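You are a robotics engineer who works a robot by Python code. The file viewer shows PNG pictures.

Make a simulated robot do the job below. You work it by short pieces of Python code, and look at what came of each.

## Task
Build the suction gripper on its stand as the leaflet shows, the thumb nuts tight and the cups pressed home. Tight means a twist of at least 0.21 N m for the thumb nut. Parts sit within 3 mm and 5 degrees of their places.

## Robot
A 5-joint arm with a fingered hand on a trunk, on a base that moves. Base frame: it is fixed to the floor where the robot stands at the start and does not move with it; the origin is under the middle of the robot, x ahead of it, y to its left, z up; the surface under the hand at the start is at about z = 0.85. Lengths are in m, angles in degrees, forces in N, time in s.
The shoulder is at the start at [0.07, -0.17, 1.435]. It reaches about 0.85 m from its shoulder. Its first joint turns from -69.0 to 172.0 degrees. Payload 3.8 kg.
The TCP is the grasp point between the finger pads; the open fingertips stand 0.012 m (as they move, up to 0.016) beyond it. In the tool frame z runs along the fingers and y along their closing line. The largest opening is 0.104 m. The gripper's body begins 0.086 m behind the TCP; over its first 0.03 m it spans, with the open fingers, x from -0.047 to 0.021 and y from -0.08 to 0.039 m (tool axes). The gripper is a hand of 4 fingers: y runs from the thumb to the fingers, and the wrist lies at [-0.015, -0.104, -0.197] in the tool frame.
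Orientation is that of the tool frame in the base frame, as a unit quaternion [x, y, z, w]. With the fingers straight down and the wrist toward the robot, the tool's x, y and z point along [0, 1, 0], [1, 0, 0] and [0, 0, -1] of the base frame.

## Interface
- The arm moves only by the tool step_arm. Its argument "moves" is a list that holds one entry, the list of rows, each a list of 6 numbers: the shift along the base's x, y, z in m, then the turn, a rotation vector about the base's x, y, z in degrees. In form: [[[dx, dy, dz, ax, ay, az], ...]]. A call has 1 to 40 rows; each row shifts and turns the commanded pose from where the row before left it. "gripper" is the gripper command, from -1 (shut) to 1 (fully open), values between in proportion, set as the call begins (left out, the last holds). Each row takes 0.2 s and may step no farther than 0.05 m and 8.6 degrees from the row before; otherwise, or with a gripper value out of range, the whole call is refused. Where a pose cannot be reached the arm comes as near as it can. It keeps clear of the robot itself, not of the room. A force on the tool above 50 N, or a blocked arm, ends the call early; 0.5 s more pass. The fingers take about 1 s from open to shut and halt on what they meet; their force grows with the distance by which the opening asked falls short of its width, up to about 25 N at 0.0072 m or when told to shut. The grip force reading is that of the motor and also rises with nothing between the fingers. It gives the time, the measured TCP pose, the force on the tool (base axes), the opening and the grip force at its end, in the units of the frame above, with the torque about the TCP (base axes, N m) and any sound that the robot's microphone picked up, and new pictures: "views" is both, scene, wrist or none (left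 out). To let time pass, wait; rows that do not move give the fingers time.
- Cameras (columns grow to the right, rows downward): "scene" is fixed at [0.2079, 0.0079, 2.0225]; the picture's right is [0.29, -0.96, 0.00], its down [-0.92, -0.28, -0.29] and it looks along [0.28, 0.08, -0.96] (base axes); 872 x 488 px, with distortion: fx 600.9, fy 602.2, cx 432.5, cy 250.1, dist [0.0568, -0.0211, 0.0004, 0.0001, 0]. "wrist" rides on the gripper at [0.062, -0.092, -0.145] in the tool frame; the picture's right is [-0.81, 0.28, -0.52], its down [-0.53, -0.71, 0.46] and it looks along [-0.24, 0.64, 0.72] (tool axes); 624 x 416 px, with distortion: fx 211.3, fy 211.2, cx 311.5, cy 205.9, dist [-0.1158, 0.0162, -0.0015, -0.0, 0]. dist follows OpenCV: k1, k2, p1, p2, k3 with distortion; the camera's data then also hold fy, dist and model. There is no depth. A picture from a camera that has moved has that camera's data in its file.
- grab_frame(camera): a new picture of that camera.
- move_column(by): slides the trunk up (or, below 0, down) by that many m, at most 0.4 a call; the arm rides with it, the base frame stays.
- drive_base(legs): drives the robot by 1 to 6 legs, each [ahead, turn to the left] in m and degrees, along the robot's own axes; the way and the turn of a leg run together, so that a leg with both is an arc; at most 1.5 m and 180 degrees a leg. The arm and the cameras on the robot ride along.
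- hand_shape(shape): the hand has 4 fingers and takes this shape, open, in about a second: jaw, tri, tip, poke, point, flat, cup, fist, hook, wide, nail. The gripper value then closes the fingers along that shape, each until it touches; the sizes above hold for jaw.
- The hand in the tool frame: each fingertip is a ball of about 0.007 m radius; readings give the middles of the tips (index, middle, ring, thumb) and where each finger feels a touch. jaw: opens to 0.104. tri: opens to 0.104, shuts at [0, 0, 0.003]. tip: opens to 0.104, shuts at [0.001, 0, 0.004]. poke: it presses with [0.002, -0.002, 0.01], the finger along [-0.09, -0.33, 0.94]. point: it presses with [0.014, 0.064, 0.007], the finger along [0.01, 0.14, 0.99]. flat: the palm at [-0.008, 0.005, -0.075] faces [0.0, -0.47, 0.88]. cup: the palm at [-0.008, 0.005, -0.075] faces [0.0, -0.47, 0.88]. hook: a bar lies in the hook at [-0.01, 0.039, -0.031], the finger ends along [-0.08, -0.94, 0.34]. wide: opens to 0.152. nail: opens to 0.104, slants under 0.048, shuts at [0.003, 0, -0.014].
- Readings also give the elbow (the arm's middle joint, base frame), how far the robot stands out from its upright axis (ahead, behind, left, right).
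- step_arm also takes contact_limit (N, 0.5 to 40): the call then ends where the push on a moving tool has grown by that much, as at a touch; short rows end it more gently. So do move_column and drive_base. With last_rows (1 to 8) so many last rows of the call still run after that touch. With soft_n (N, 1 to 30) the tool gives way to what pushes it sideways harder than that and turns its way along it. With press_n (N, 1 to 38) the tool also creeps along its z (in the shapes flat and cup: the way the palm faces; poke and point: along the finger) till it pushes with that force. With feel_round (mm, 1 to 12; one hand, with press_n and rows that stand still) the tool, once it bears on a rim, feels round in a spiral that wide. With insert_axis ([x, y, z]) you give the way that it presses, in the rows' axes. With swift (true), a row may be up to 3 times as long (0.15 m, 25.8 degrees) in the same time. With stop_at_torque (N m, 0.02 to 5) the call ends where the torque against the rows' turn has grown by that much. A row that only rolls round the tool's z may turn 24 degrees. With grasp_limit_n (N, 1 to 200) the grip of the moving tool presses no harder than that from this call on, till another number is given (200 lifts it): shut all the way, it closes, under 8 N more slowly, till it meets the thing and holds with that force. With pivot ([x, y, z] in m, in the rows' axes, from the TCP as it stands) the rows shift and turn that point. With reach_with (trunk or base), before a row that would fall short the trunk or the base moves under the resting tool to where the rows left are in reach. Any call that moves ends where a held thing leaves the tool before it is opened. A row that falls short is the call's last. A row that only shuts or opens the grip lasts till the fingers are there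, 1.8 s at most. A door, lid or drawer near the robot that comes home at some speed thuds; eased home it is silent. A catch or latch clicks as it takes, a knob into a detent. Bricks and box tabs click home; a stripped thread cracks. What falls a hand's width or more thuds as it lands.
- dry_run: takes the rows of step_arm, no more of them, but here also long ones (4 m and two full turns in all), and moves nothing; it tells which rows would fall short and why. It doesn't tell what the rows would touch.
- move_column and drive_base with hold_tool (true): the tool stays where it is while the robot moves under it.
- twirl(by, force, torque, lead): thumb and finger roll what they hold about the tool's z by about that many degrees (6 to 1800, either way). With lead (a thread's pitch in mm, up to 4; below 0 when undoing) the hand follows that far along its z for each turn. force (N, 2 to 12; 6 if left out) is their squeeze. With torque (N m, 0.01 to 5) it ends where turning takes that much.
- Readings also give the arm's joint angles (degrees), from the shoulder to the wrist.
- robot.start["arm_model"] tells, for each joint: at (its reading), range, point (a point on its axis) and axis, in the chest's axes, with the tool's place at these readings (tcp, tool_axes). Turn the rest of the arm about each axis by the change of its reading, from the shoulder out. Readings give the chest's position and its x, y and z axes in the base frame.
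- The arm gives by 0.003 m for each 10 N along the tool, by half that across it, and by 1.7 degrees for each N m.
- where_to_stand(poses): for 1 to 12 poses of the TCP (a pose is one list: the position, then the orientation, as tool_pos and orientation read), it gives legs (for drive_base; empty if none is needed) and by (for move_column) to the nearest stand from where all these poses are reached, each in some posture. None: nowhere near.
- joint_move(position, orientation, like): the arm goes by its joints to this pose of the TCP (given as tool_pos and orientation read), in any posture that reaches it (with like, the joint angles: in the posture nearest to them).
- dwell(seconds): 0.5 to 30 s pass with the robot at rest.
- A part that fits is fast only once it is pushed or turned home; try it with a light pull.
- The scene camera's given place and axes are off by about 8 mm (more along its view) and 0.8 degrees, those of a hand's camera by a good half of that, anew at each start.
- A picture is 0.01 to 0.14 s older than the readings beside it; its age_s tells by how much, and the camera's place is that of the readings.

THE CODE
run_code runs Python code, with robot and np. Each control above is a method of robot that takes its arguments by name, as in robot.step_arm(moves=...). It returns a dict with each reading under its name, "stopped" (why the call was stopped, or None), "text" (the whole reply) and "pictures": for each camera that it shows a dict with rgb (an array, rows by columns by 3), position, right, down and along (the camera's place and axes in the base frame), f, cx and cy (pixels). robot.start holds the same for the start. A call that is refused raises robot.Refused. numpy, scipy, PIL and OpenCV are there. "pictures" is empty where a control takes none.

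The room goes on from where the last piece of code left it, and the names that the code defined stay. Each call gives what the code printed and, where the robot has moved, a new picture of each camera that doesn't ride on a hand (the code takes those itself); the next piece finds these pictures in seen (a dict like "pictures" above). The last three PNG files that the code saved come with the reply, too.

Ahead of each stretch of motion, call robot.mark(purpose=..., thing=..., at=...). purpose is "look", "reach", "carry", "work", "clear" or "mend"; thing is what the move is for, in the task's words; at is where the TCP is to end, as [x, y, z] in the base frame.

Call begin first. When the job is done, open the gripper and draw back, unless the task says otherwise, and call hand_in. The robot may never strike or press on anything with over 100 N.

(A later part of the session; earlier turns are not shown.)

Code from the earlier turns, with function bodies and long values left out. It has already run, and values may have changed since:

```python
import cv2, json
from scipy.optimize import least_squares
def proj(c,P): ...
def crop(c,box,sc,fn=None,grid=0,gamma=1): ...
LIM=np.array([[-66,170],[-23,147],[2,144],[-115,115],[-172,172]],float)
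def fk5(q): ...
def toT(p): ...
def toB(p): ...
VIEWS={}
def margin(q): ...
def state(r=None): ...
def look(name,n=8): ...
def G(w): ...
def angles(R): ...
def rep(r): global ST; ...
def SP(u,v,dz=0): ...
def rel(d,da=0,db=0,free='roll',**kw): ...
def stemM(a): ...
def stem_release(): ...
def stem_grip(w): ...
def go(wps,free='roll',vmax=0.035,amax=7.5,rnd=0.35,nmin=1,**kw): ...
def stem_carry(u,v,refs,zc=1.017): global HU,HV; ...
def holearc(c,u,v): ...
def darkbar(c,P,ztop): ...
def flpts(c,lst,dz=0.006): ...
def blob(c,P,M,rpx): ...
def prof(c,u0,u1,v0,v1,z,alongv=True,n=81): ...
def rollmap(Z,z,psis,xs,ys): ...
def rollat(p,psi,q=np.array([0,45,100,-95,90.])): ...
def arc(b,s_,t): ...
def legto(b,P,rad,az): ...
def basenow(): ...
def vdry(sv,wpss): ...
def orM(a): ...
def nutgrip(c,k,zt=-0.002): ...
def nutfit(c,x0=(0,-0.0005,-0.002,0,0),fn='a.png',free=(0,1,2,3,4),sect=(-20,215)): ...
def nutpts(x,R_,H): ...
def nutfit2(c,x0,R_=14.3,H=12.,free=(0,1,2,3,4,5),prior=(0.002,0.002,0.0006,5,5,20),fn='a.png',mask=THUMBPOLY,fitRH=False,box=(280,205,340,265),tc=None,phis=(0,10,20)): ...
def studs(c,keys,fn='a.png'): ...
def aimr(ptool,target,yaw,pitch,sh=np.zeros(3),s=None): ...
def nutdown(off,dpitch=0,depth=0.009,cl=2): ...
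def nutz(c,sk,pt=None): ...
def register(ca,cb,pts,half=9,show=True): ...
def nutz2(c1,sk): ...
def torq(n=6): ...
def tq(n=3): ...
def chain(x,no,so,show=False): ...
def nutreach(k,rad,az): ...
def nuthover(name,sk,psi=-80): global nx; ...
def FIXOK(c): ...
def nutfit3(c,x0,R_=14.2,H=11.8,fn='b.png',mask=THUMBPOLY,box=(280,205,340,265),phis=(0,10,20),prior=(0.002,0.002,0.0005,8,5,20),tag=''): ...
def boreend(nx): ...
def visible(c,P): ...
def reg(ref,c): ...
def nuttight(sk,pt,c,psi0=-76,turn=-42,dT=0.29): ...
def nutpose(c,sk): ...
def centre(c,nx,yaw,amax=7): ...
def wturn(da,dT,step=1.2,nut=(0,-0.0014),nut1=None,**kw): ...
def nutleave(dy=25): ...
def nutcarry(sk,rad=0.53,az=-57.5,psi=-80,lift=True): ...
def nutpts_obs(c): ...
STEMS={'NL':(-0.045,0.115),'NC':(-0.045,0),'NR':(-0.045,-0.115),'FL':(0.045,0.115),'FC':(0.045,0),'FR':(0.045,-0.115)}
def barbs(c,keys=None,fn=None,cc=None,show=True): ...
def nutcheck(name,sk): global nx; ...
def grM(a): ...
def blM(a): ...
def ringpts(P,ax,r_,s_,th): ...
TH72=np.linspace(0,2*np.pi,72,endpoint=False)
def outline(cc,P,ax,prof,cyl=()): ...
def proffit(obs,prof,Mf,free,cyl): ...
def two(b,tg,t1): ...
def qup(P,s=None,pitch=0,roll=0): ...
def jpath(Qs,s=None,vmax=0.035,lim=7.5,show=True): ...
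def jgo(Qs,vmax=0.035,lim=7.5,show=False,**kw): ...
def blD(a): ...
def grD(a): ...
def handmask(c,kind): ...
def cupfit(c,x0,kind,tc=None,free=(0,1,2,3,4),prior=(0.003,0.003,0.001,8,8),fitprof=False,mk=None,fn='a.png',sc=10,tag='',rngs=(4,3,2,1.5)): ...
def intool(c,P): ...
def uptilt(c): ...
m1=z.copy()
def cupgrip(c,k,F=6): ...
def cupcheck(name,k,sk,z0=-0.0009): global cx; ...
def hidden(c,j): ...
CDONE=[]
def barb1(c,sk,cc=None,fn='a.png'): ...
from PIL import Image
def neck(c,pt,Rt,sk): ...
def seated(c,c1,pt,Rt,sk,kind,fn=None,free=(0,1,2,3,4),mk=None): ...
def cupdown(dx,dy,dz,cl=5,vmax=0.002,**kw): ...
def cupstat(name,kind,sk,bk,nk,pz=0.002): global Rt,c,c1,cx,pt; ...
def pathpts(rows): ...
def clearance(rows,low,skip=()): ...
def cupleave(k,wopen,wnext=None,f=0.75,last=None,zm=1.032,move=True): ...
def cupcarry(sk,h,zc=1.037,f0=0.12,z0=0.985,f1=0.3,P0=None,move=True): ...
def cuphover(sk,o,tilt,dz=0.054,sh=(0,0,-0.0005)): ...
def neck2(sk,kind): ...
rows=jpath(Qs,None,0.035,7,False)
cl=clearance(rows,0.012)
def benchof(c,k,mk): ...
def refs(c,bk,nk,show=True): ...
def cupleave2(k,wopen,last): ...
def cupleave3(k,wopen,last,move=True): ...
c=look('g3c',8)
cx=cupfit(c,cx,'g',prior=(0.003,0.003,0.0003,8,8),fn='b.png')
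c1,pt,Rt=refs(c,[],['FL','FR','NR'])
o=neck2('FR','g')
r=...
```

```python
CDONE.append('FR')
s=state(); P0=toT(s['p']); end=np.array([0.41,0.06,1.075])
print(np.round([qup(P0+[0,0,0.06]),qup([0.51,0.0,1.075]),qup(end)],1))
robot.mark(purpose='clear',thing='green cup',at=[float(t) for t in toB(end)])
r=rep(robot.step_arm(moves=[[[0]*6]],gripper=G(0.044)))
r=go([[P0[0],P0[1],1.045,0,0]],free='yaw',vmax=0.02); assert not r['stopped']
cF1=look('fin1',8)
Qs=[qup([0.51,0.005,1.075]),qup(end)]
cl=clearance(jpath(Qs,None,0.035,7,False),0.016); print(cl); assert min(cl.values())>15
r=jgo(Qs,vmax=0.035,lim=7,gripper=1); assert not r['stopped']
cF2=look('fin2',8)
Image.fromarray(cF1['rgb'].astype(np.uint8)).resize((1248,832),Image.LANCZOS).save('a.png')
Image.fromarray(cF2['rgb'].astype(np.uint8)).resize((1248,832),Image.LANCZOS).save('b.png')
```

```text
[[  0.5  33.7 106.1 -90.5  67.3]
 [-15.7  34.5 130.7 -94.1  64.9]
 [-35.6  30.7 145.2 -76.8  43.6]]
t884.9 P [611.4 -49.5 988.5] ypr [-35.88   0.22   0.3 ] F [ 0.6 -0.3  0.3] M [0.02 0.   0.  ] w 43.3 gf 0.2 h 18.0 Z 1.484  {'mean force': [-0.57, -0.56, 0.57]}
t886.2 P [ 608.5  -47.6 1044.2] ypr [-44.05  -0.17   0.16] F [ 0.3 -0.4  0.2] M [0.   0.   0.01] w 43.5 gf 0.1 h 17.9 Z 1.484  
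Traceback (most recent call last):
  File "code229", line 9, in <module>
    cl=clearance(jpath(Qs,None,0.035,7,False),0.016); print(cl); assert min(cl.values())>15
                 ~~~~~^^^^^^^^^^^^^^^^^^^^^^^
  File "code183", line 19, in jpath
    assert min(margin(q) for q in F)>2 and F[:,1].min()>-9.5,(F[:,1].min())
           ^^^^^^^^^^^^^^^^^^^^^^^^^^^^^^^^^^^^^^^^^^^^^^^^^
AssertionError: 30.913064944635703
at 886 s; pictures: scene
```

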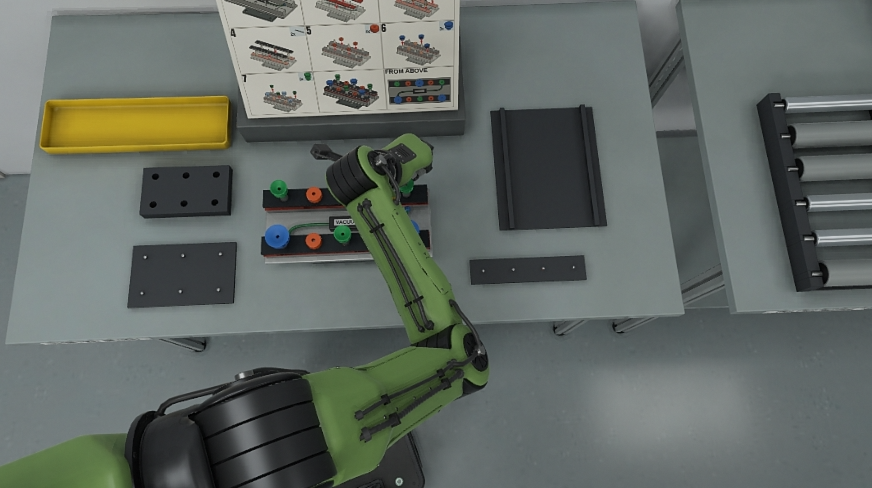

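```python
print(LIM)
for e in [(0.44,0.08,1.06),(0.43,0.11,1.06),(0.45,0.05,1.06),(0.42,0.08,1.05),(0.52,0.02,1.06)]:
    q=qup(np.array(e)); print(e,q.round(1),round(margin(q),1))
c=cF1; c1,pt,Rt=refs(c,[],['FL','FR','NR'])
x=seated(c,c1,pt,Rt,'FR','g',fn='b.png',mk=m1)
Image.fromarray(cF1['rgb'].astype(np.uint8)).resize((1248,832),Image.LANCZOS).save('a.png')
```

```text
[[ -66.  170.]
 [ -23.  147.]
 [   2.  144.]
 [-115.  115.]
 [-172.  172.]]
(0.44, 0.08, 1.06) [-27.9  22.4 139.7 -78.   34.1] 4.3
(0.43, 0.11, 1.06) [-27.2  14.5 140.5 -77.6  21.7] 3.5
(0.45, 0.05, 1.06) [-28.5  29.7 138.4 -79.   46.4] 5.6
(0.42, 0.08, 1.05) [-32.7  22.5 140.  -72.8  32.4] 4.0
(0.52, 0.02, 1.06) [-15.2  31.  128.1 -87.5  55.7] 15.9
nut FL [-0.16  0.96  0.  ] 0.05
nut FR [-0.19  0.73  0.  ] 0.07
nut NR [-0.6  0.7  0. ] 0.09
locate: shift [ 0.33 -0.8  -0.61] rot [-0.01 -0.01  0.03] res px [-0.03  0.04  0.08  0.04 -0.04 -0.11]
 cup hole [-0.62  2.45 51.51] tilt [ 0.6 -2. ] dil [-0.06 -0.09] n 87 med 0.13 
FR seated hole [ 0.34 -0.52 60.35] lean [-1.3  1.8]
at 886 s; pictures: b.png, a.png
```

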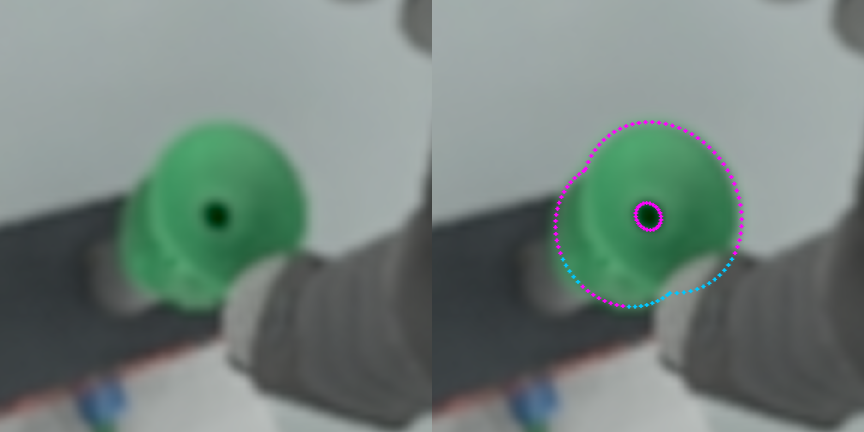

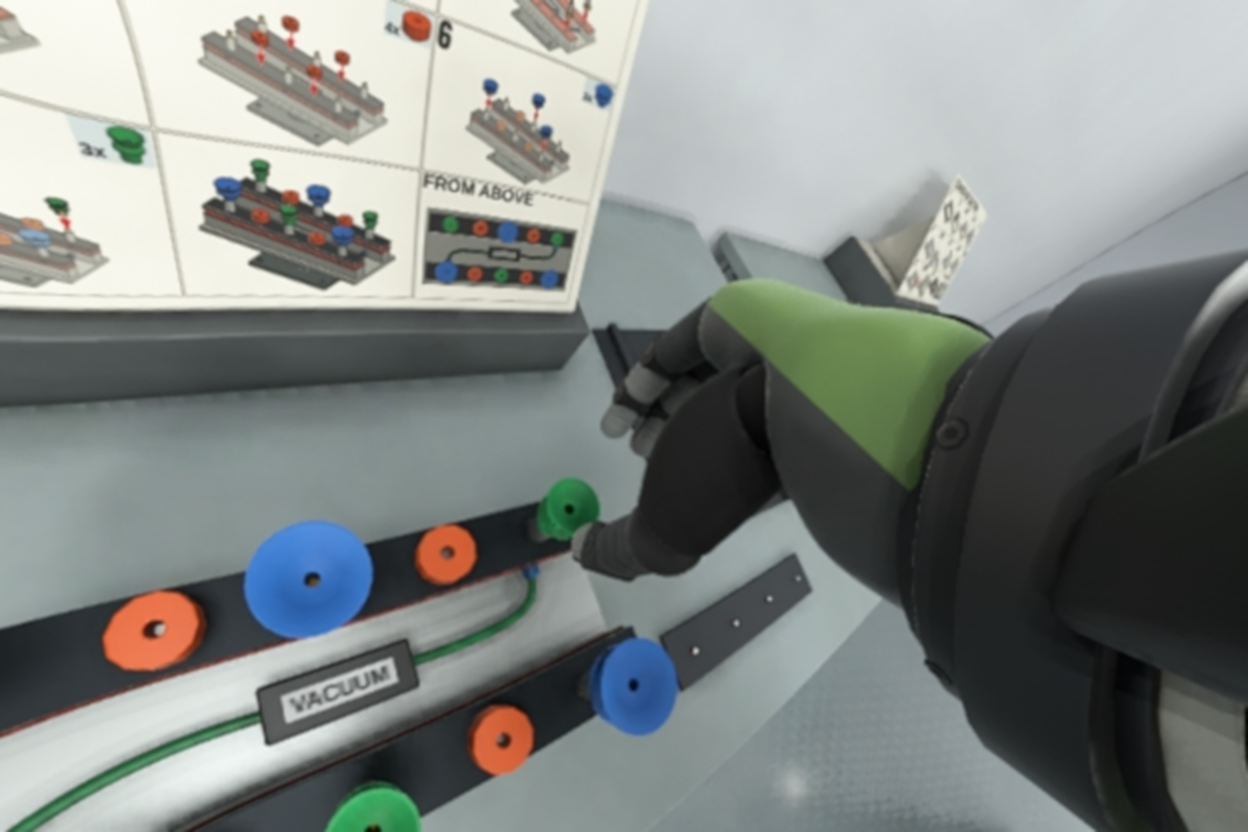

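```python
s=state()
def fkT(q):
    p,R,_,_=fk5(q); return toT(s['cp']+s['C']@p), s['C']@R
def f(q):
    p,R=fkT(q); return np.r_[(p-[0.385,-0.03,1.07])/0.005, toT(R[:,2])[:2]/0.12, np.maximum(0,q-(np.array(LIM)[:,1]-7))/0.3,(q-s['q'])/100]
sol=least_squares(f,s['q']); qe=sol.x; p,R=fkT(qe); print(qe.round(1),p.round(3),np.round(angles(R),1),toT(R[:,2]).round(2))
Qs=[qup([0.545,-0.04,1.065]),qe]; print(np.round(Qs,1))
rows=jpath(Qs,None,0.035,7,True); print(clearance(rows,0.016)); print(robot.dry_run(moves=[rows])['text'][:300])
```

```text
[ -12.2   25.5  130.1 -143.5  133.1] [ 0.385 -0.03   1.07 ] [-115.6   -0.7    1. ] [-0.    0.02 -1.  ]
[[  -9.2   36.1  120.8  -98.5   75.2]
 [ -12.2   25.5  130.1 -143.5  133.1]]
   [ 0.609 -0.048  1.044] [-44.  -0.   0.]
   [ 0.597 -0.047  1.048] [-45.  -0.   0.]
   [ 0.573 -0.044  1.055] [-46.  -0.   0.]
   [ 0.546 -0.04   1.058] [-52.   1.   1.]
   [ 0.527 -0.038  1.058] [-58.   1.   3.]
   [ 0.51  -0.036  1.058] [-64.   1.   4.]
   [ 0.495 -0.035  1.057] [-70.   1.   5.]
   [ 0.48  -0.034  1.057] [-77.   1.   6.]
   [ 0.465 -0.033  1.057] [-83.   0.   6.]
   [ 0.451 -0.032  1.058] [-89.  -0.   6.]
   [ 0.435 -0.031  1.06 ] [-96.  -1.   5.]
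   [ 0.42  -0.031  1.062] [-102.   -1.    4.]
   [ 0.404 -0.031  1.065] [-108.   -1.    3.]
   [ 0.391 -0.03   1.068] [-113.   -1.    2.]
   [ 0.385 -0.03   1.07 ] [-116.   -1.    1.]
Traceback (most recent call last):
  File "code231", line 8, in <module>
    rows=jpath(Qs,None,0.035,7,True); print(clearance(rows,0.016)); print(robot.dry_run(moves=[rows])['text'][:300])
  File "code183", line 19, in jpath
    assert min(margin(q) for q in F)>2 and F[:,1].min()>-9.5,(F[:,1].min())
           ^^^^^^^^^^^^^^^^^^^^^^^^^^^^^^^^^^^^^^^^^^^^^^^^^
AssertionError: 25.533985624692946
at 886 s; pictures: none, as the robot has not moved
```

```python
L_=np.array(LIM)
def f(q):
    p,R=fkT(q); return np.r_[(p-[0.39,0.0,1.07])/[0.005,0.03,0.008], toT(R[:,2])[:2]/0.1, np.maximum(0,q-(L_[:,1]-6))/0.2,np.maximum(0,(L_[:,0]+10)-q)/0.2,(q-s['q'])/40]
sol=least_squares(f,s['q']); qe=sol.x; p,R=fkT(qe); print(qe.round(1),p.round(3),np.round(angles(R),1),toT(R[:,2]).round(2))
Qs=[qup([0.54,-0.015,1.065]),qe]; print(np.round(Qs,1))
rows=jpath(Qs,None,0.035,7,True); print(clearance(rows,0.016)); print(robot.dry_run(moves=[rows])['text'][:300])
```

```text
[ -34.3   41.9  138.  -105.    96.9] [ 0.394 -0.06   1.054] [-56.3  -4.    2.6] [-0.08 -0.   -1.  ]
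[[ -11.1   34.3  123.8  -93.9   66.9]
 [ -34.3   41.9  138.  -105.    96.9]]
   [ 0.609 -0.048  1.044] [-44.  -0.   0.]
   [ 0.598 -0.042  1.047] [-43.  -0.   0.]
   [ 0.577 -0.032  1.053] [-40.  -0.  -0.]
   [ 0.548 -0.025  1.057] [-39.  -0.   0.]
   [ 0.517 -0.027  1.057] [-41.  -1.   1.]
   [ 0.487 -0.033  1.054] [-44.  -1.   2.]
   [ 0.458 -0.041  1.052] [-48.  -2.   2.]
   [ 0.429 -0.05   1.052] [-52.  -3.   3.]
   [ 0.405 -0.057  1.053] [-55.  -4.   3.]
   [ 0.394 -0.06   1.054] [-56.  -4.   3.]
{'NR': 34.0, 'FR': 28.1}
every row is in reach
fingertips at the last pose, as now bent (base frame): [[0.42, 0.063, 1.048], [0.41, 0.05, 1.049], [0.376, 0.06, 1.112], [0.368, 0.092, 1.052]]
at 886 s; pictures: scene
```

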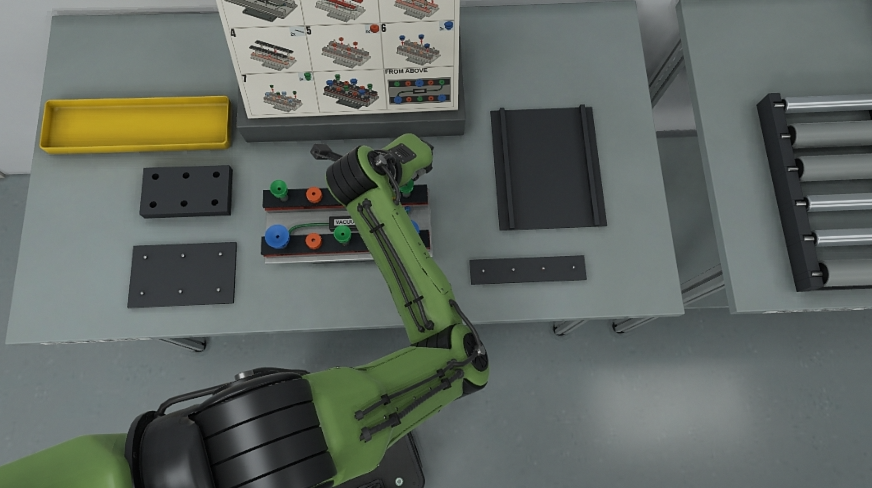

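```python
robot.mark(purpose='clear',thing='suction gripper',at=[float(t) for t in toB(p)])
r=jgo(Qs,vmax=0.035,lim=7,gripper=1); assert not r['stopped']
cF2=look('fin2',10)
Image.fromarray(cF2['rgb'].astype(np.uint8)).resize((1248,832),Image.LANCZOS).save('a.png')
Image.fromarray(crop(cF2,(0,130,300,300),5,gamma=0.8)).save('c.png')
scs=[robot.grab_frame(camera='scene')['pictures']['scene'] for i in range(6)]; sc=dict(scs[0]); sc['rgb']=np.mean([k['rgb'] for k in scs],0)
Image.fromarray(crop(sc,(245,60,475,275),6)).save('b.png')
```

```text
t888.4 P [ 393.8  -62.2 1053.4] ypr [-56.47  -3.66   2.44] F [ 0.1 -0.3  0.2] M [-0.02  0.02  0.05] w 102.4 gf 0.0 h 18.0 Z 1.483
at 888 s; pictures: scene, a.png, c.png, b.png
```

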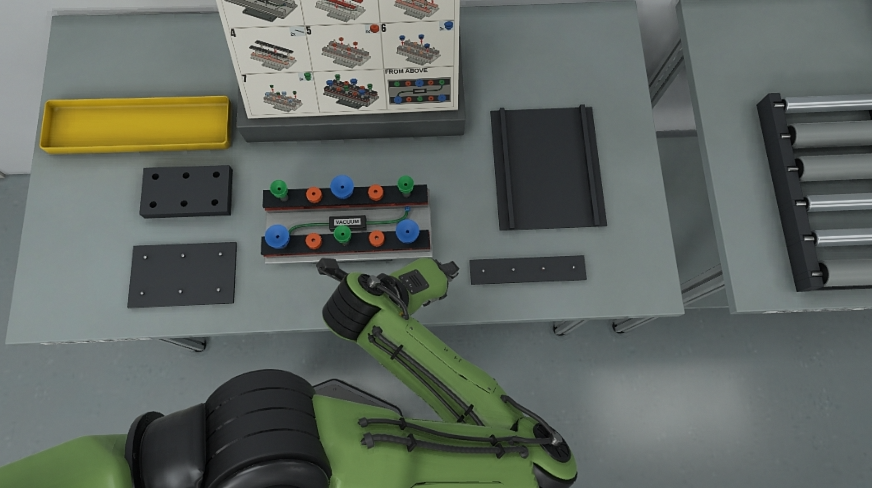

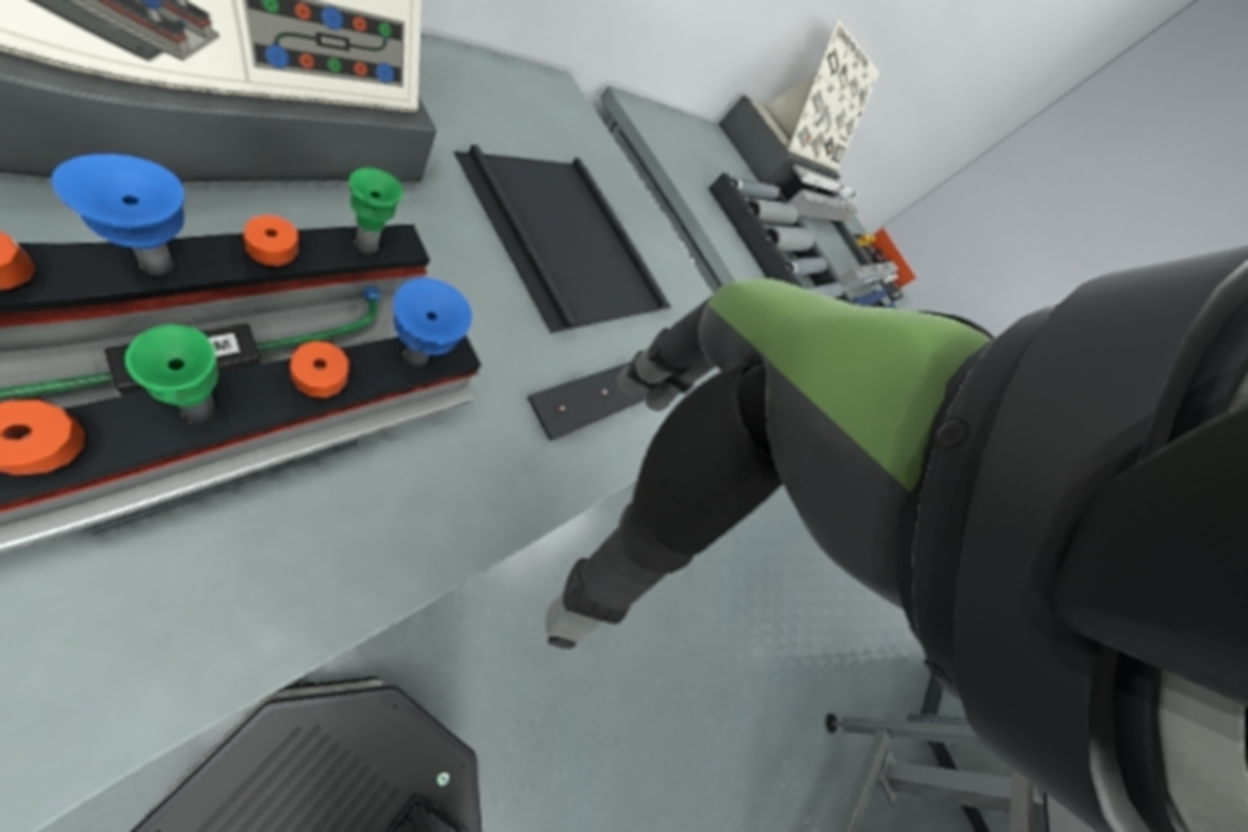

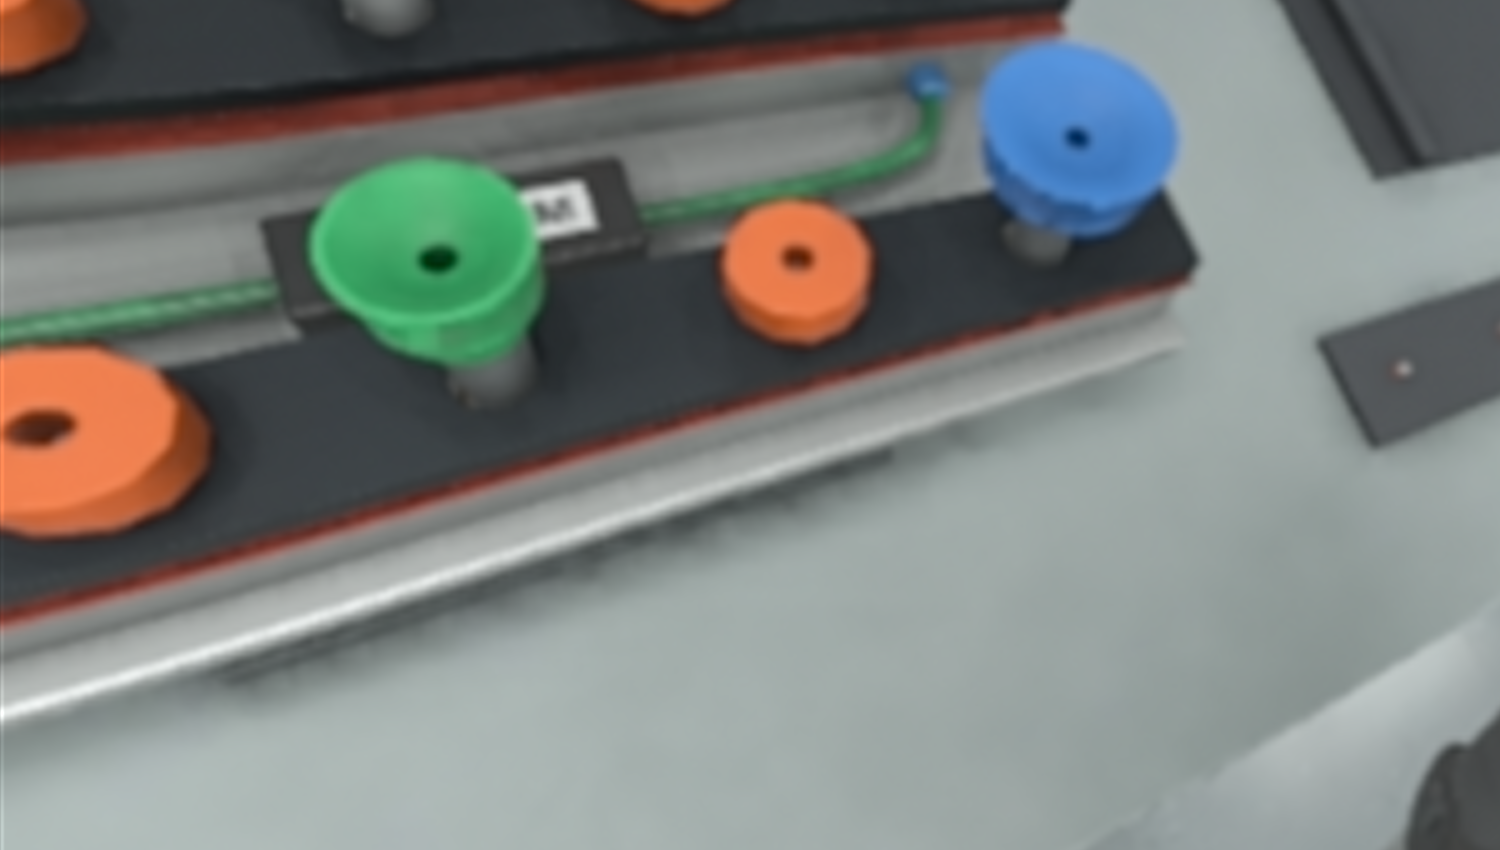

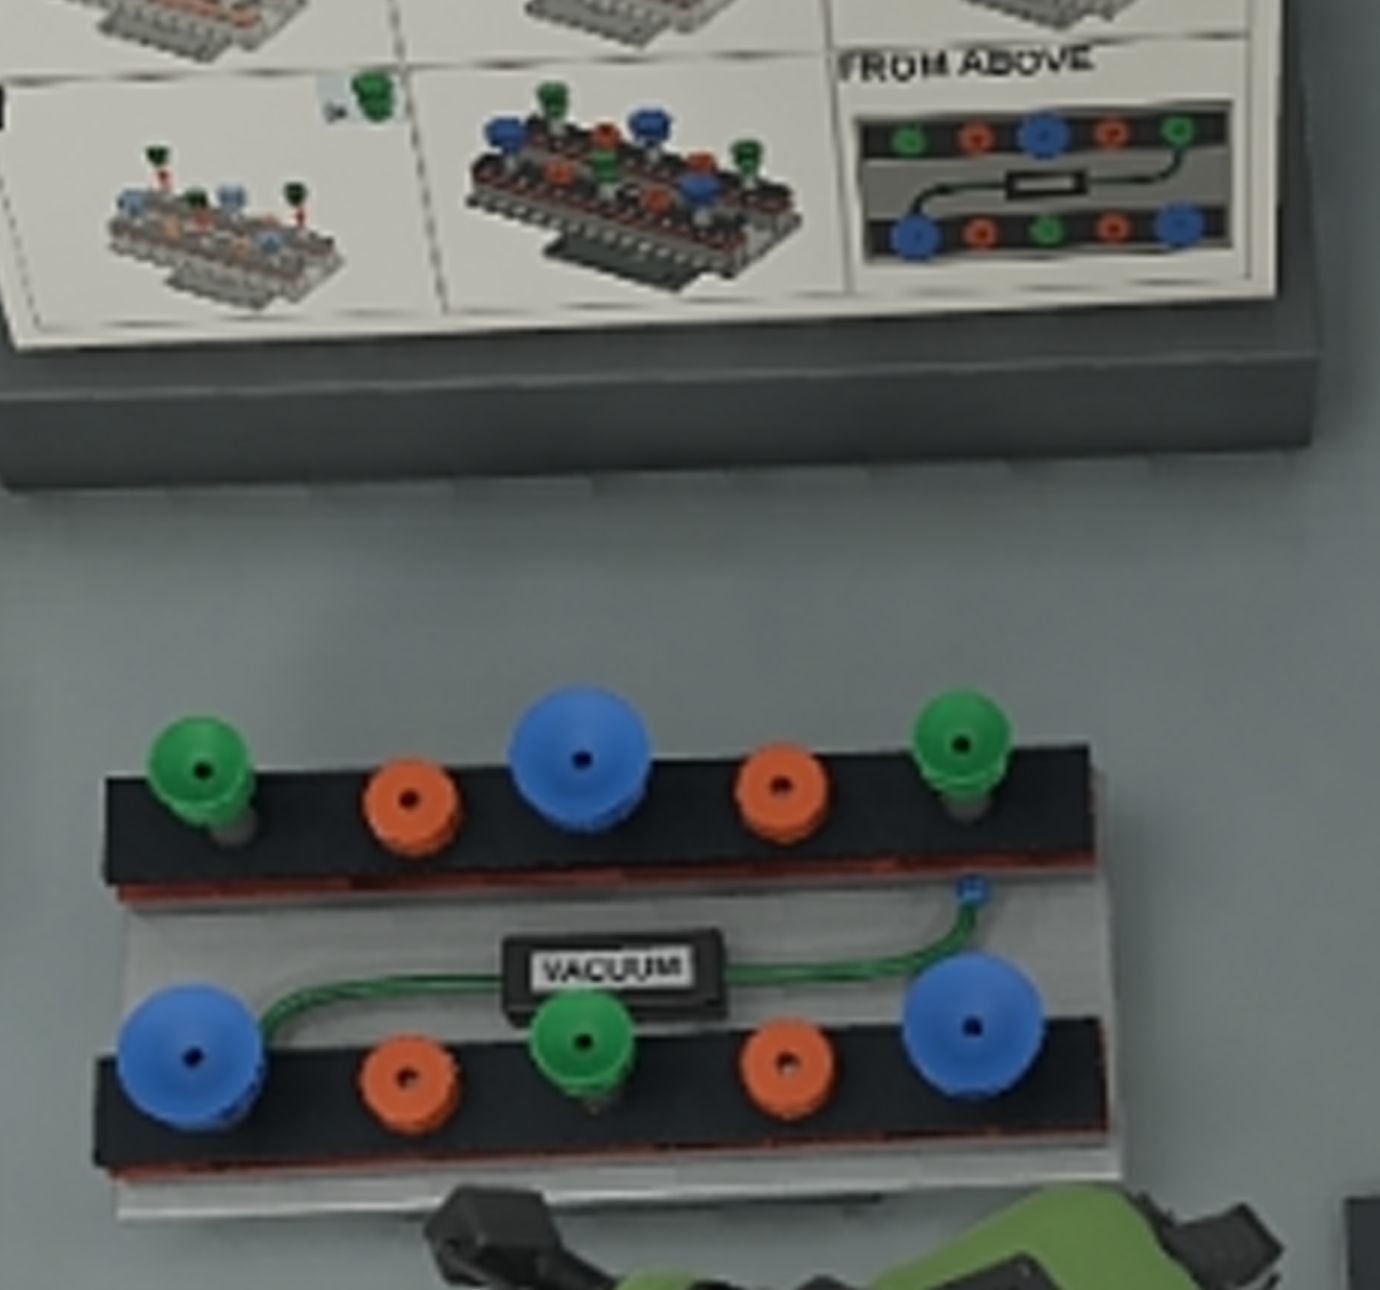

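```python
c=cF2; c1,pt,Rt=refs(c,[],['FR','NR'])
for sk,kd in [('NC','g'),('FR','g'),('FC','u'),('NR','u')]:
    try: seated(c,c1,pt,Rt,sk,kd,fn=None)
    except Exception as e: print(sk,e)
# FL in three earlier views: height, lean, and a plumb model drawn over it
ims=[]
for nm,sk in [('g2c','FL'),('g2v','FL'),('fin2','FR'),('fin2','NC')]:
    c=VIEWS[nm]; c1,pt,Rt=refs(c,[],['FL','NL'] if sk=='FL' else ['FR','NR'])
    x=seated(c,c1,pt,Rt,sk,'g',fn=None); h=pt+Rt@x[:3]; uv=proj(c1,h-[0,0,0.012]); box=(uv[0]-30,uv[1]-36,uv[0]+30,uv[1]+36); im=crop(c,box,6,gamma=0.75)
    for r_,s_ in [(15.2,-6.1),(9,21.5),(7,43.5)]:
        for u,v in proj(c1,ringpts(h,np.array([0,0,-1.]),r_,s_,TH72[::2])): cv2.circle(im,(int((u-box[0])*6*16),int((v-box[1])*6*16)),16,(255,0,255),-1,cv2.LINE_AA,4)
    ims.append(im[:430,:358])
Image.fromarray(np.hstack(ims)).save('a.png')
```

```text
nut FR [-0.37 -0.39  0.  ] 0.04
nut NR [-0.12 -0.24  0.  ] 0.07
locate: shift [-0.05  0.31  0.41] rot [ 0.   -0.01  0.02] res px [-0.07 -0.02  0.06  0.02]
 cup hole [179.77 -34.28  49.49] tilt [3.3 1.8] dil [0.09 0.14] n 102 med 0.10 
NC seated hole [-0.3   0.36 62.64] lean [-0.7  0.3]
 cup hole [190.45 111.69  43.59] tilt [5.8 6.3] dil [-0.16 -0.15] n 109 med 0.08 
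FR seated hole [ 0.32  0.27 61.64] lean [ 3.9 -2.1]
 cup hole [256.03  16.9   45.01] tilt [5.1 3.4] dil [0.   0.18] n 114 med 0.13 
FC seated hole [ 1.62  0.53 60.02] lean [ 1.7 -0. ]
 cup hole [116.16  62.16  51.24] tilt [4.  2.9] dil [-0.09 -0.04] n 110 med 0.09 
NR seated hole [ 0.72 -0.17 60.89] lean [ 0.5 -0.2]
nut FL [0.37 0.74 0.  ] 0.06
nut NL [-0.11  0.53  0.  ] 0.07
locate: shift [ 0.32 -0.65 -0.75] rot [-0.01  0.01 -0.03] res px [ 0.06  0.09 -0.04 -0.06]
 cup hole [133.21  61.99  43.3 ] tilt [1.9 4.1] dil [-0.23 -0.08] n 101 med 0.10 
FL seated hole [ 1.24 -0.42 61.77] lean [4.5 1.1]
nut FL [0.27 1.04 0.  ] 0.06
nut NL [0.12 0.82 0.  ] 0.05
locate: shift [-0.06 -0.88 -0.23] rot [-0.01  0.   -0.03] res px [ 0.08  0.05 -0.05 -0.03]
 cup hole [131.47  66.35  12.5 ] tilt [1.4 5. ] dil [-0.17 -0.1 ] n 109 med 0.10 
FL seated hole [ 0.81 -0.46 61.76] lean [4.  1.3]
nut FR [-0.37 -0.39  0.  ] 0.04
nut NR [-0.12 -0.24  0.  ] 0.07
locate: shift [-0.05  0.31  0.41] rot [ 0.   -0.01  0.02] res px [-0.07 -0.02  0.06  0.02]
 cup hole [190.45 111.69  43.59] tilt [5.8 6.3] dil [-0.16 -0.15] n 109 med 0.08 
FR seated hole [ 0.32  0.27 61.64] lean [ 3.9 -2.1]
nut FR [-0.37 -0.39  0.  ] 0.04
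nut NR [-0.12 -0.24  0.  ] 0.07
locate: shift [-0.05  0.31  0.41] rot [ 0.   -0.01  0.02] res px [-0.07 -0.02  0.06  0.02]
 cup hole [179.77 -34.28  49.49] tilt [3.3 1.8] dil [0.09 0.14] n 102 med 0.10 
NC seated hole [-0.3   0.36 62.64] lean [-0.7  0.3]
at 888 s; pictures: a.png
```

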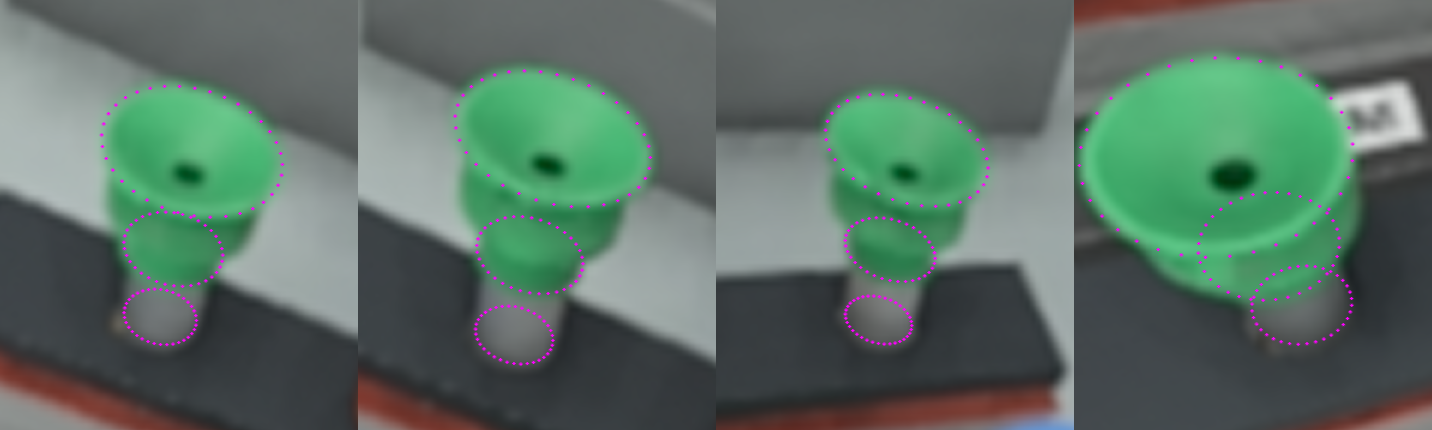

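Request:
hand_in()

```text
Handed in.
```

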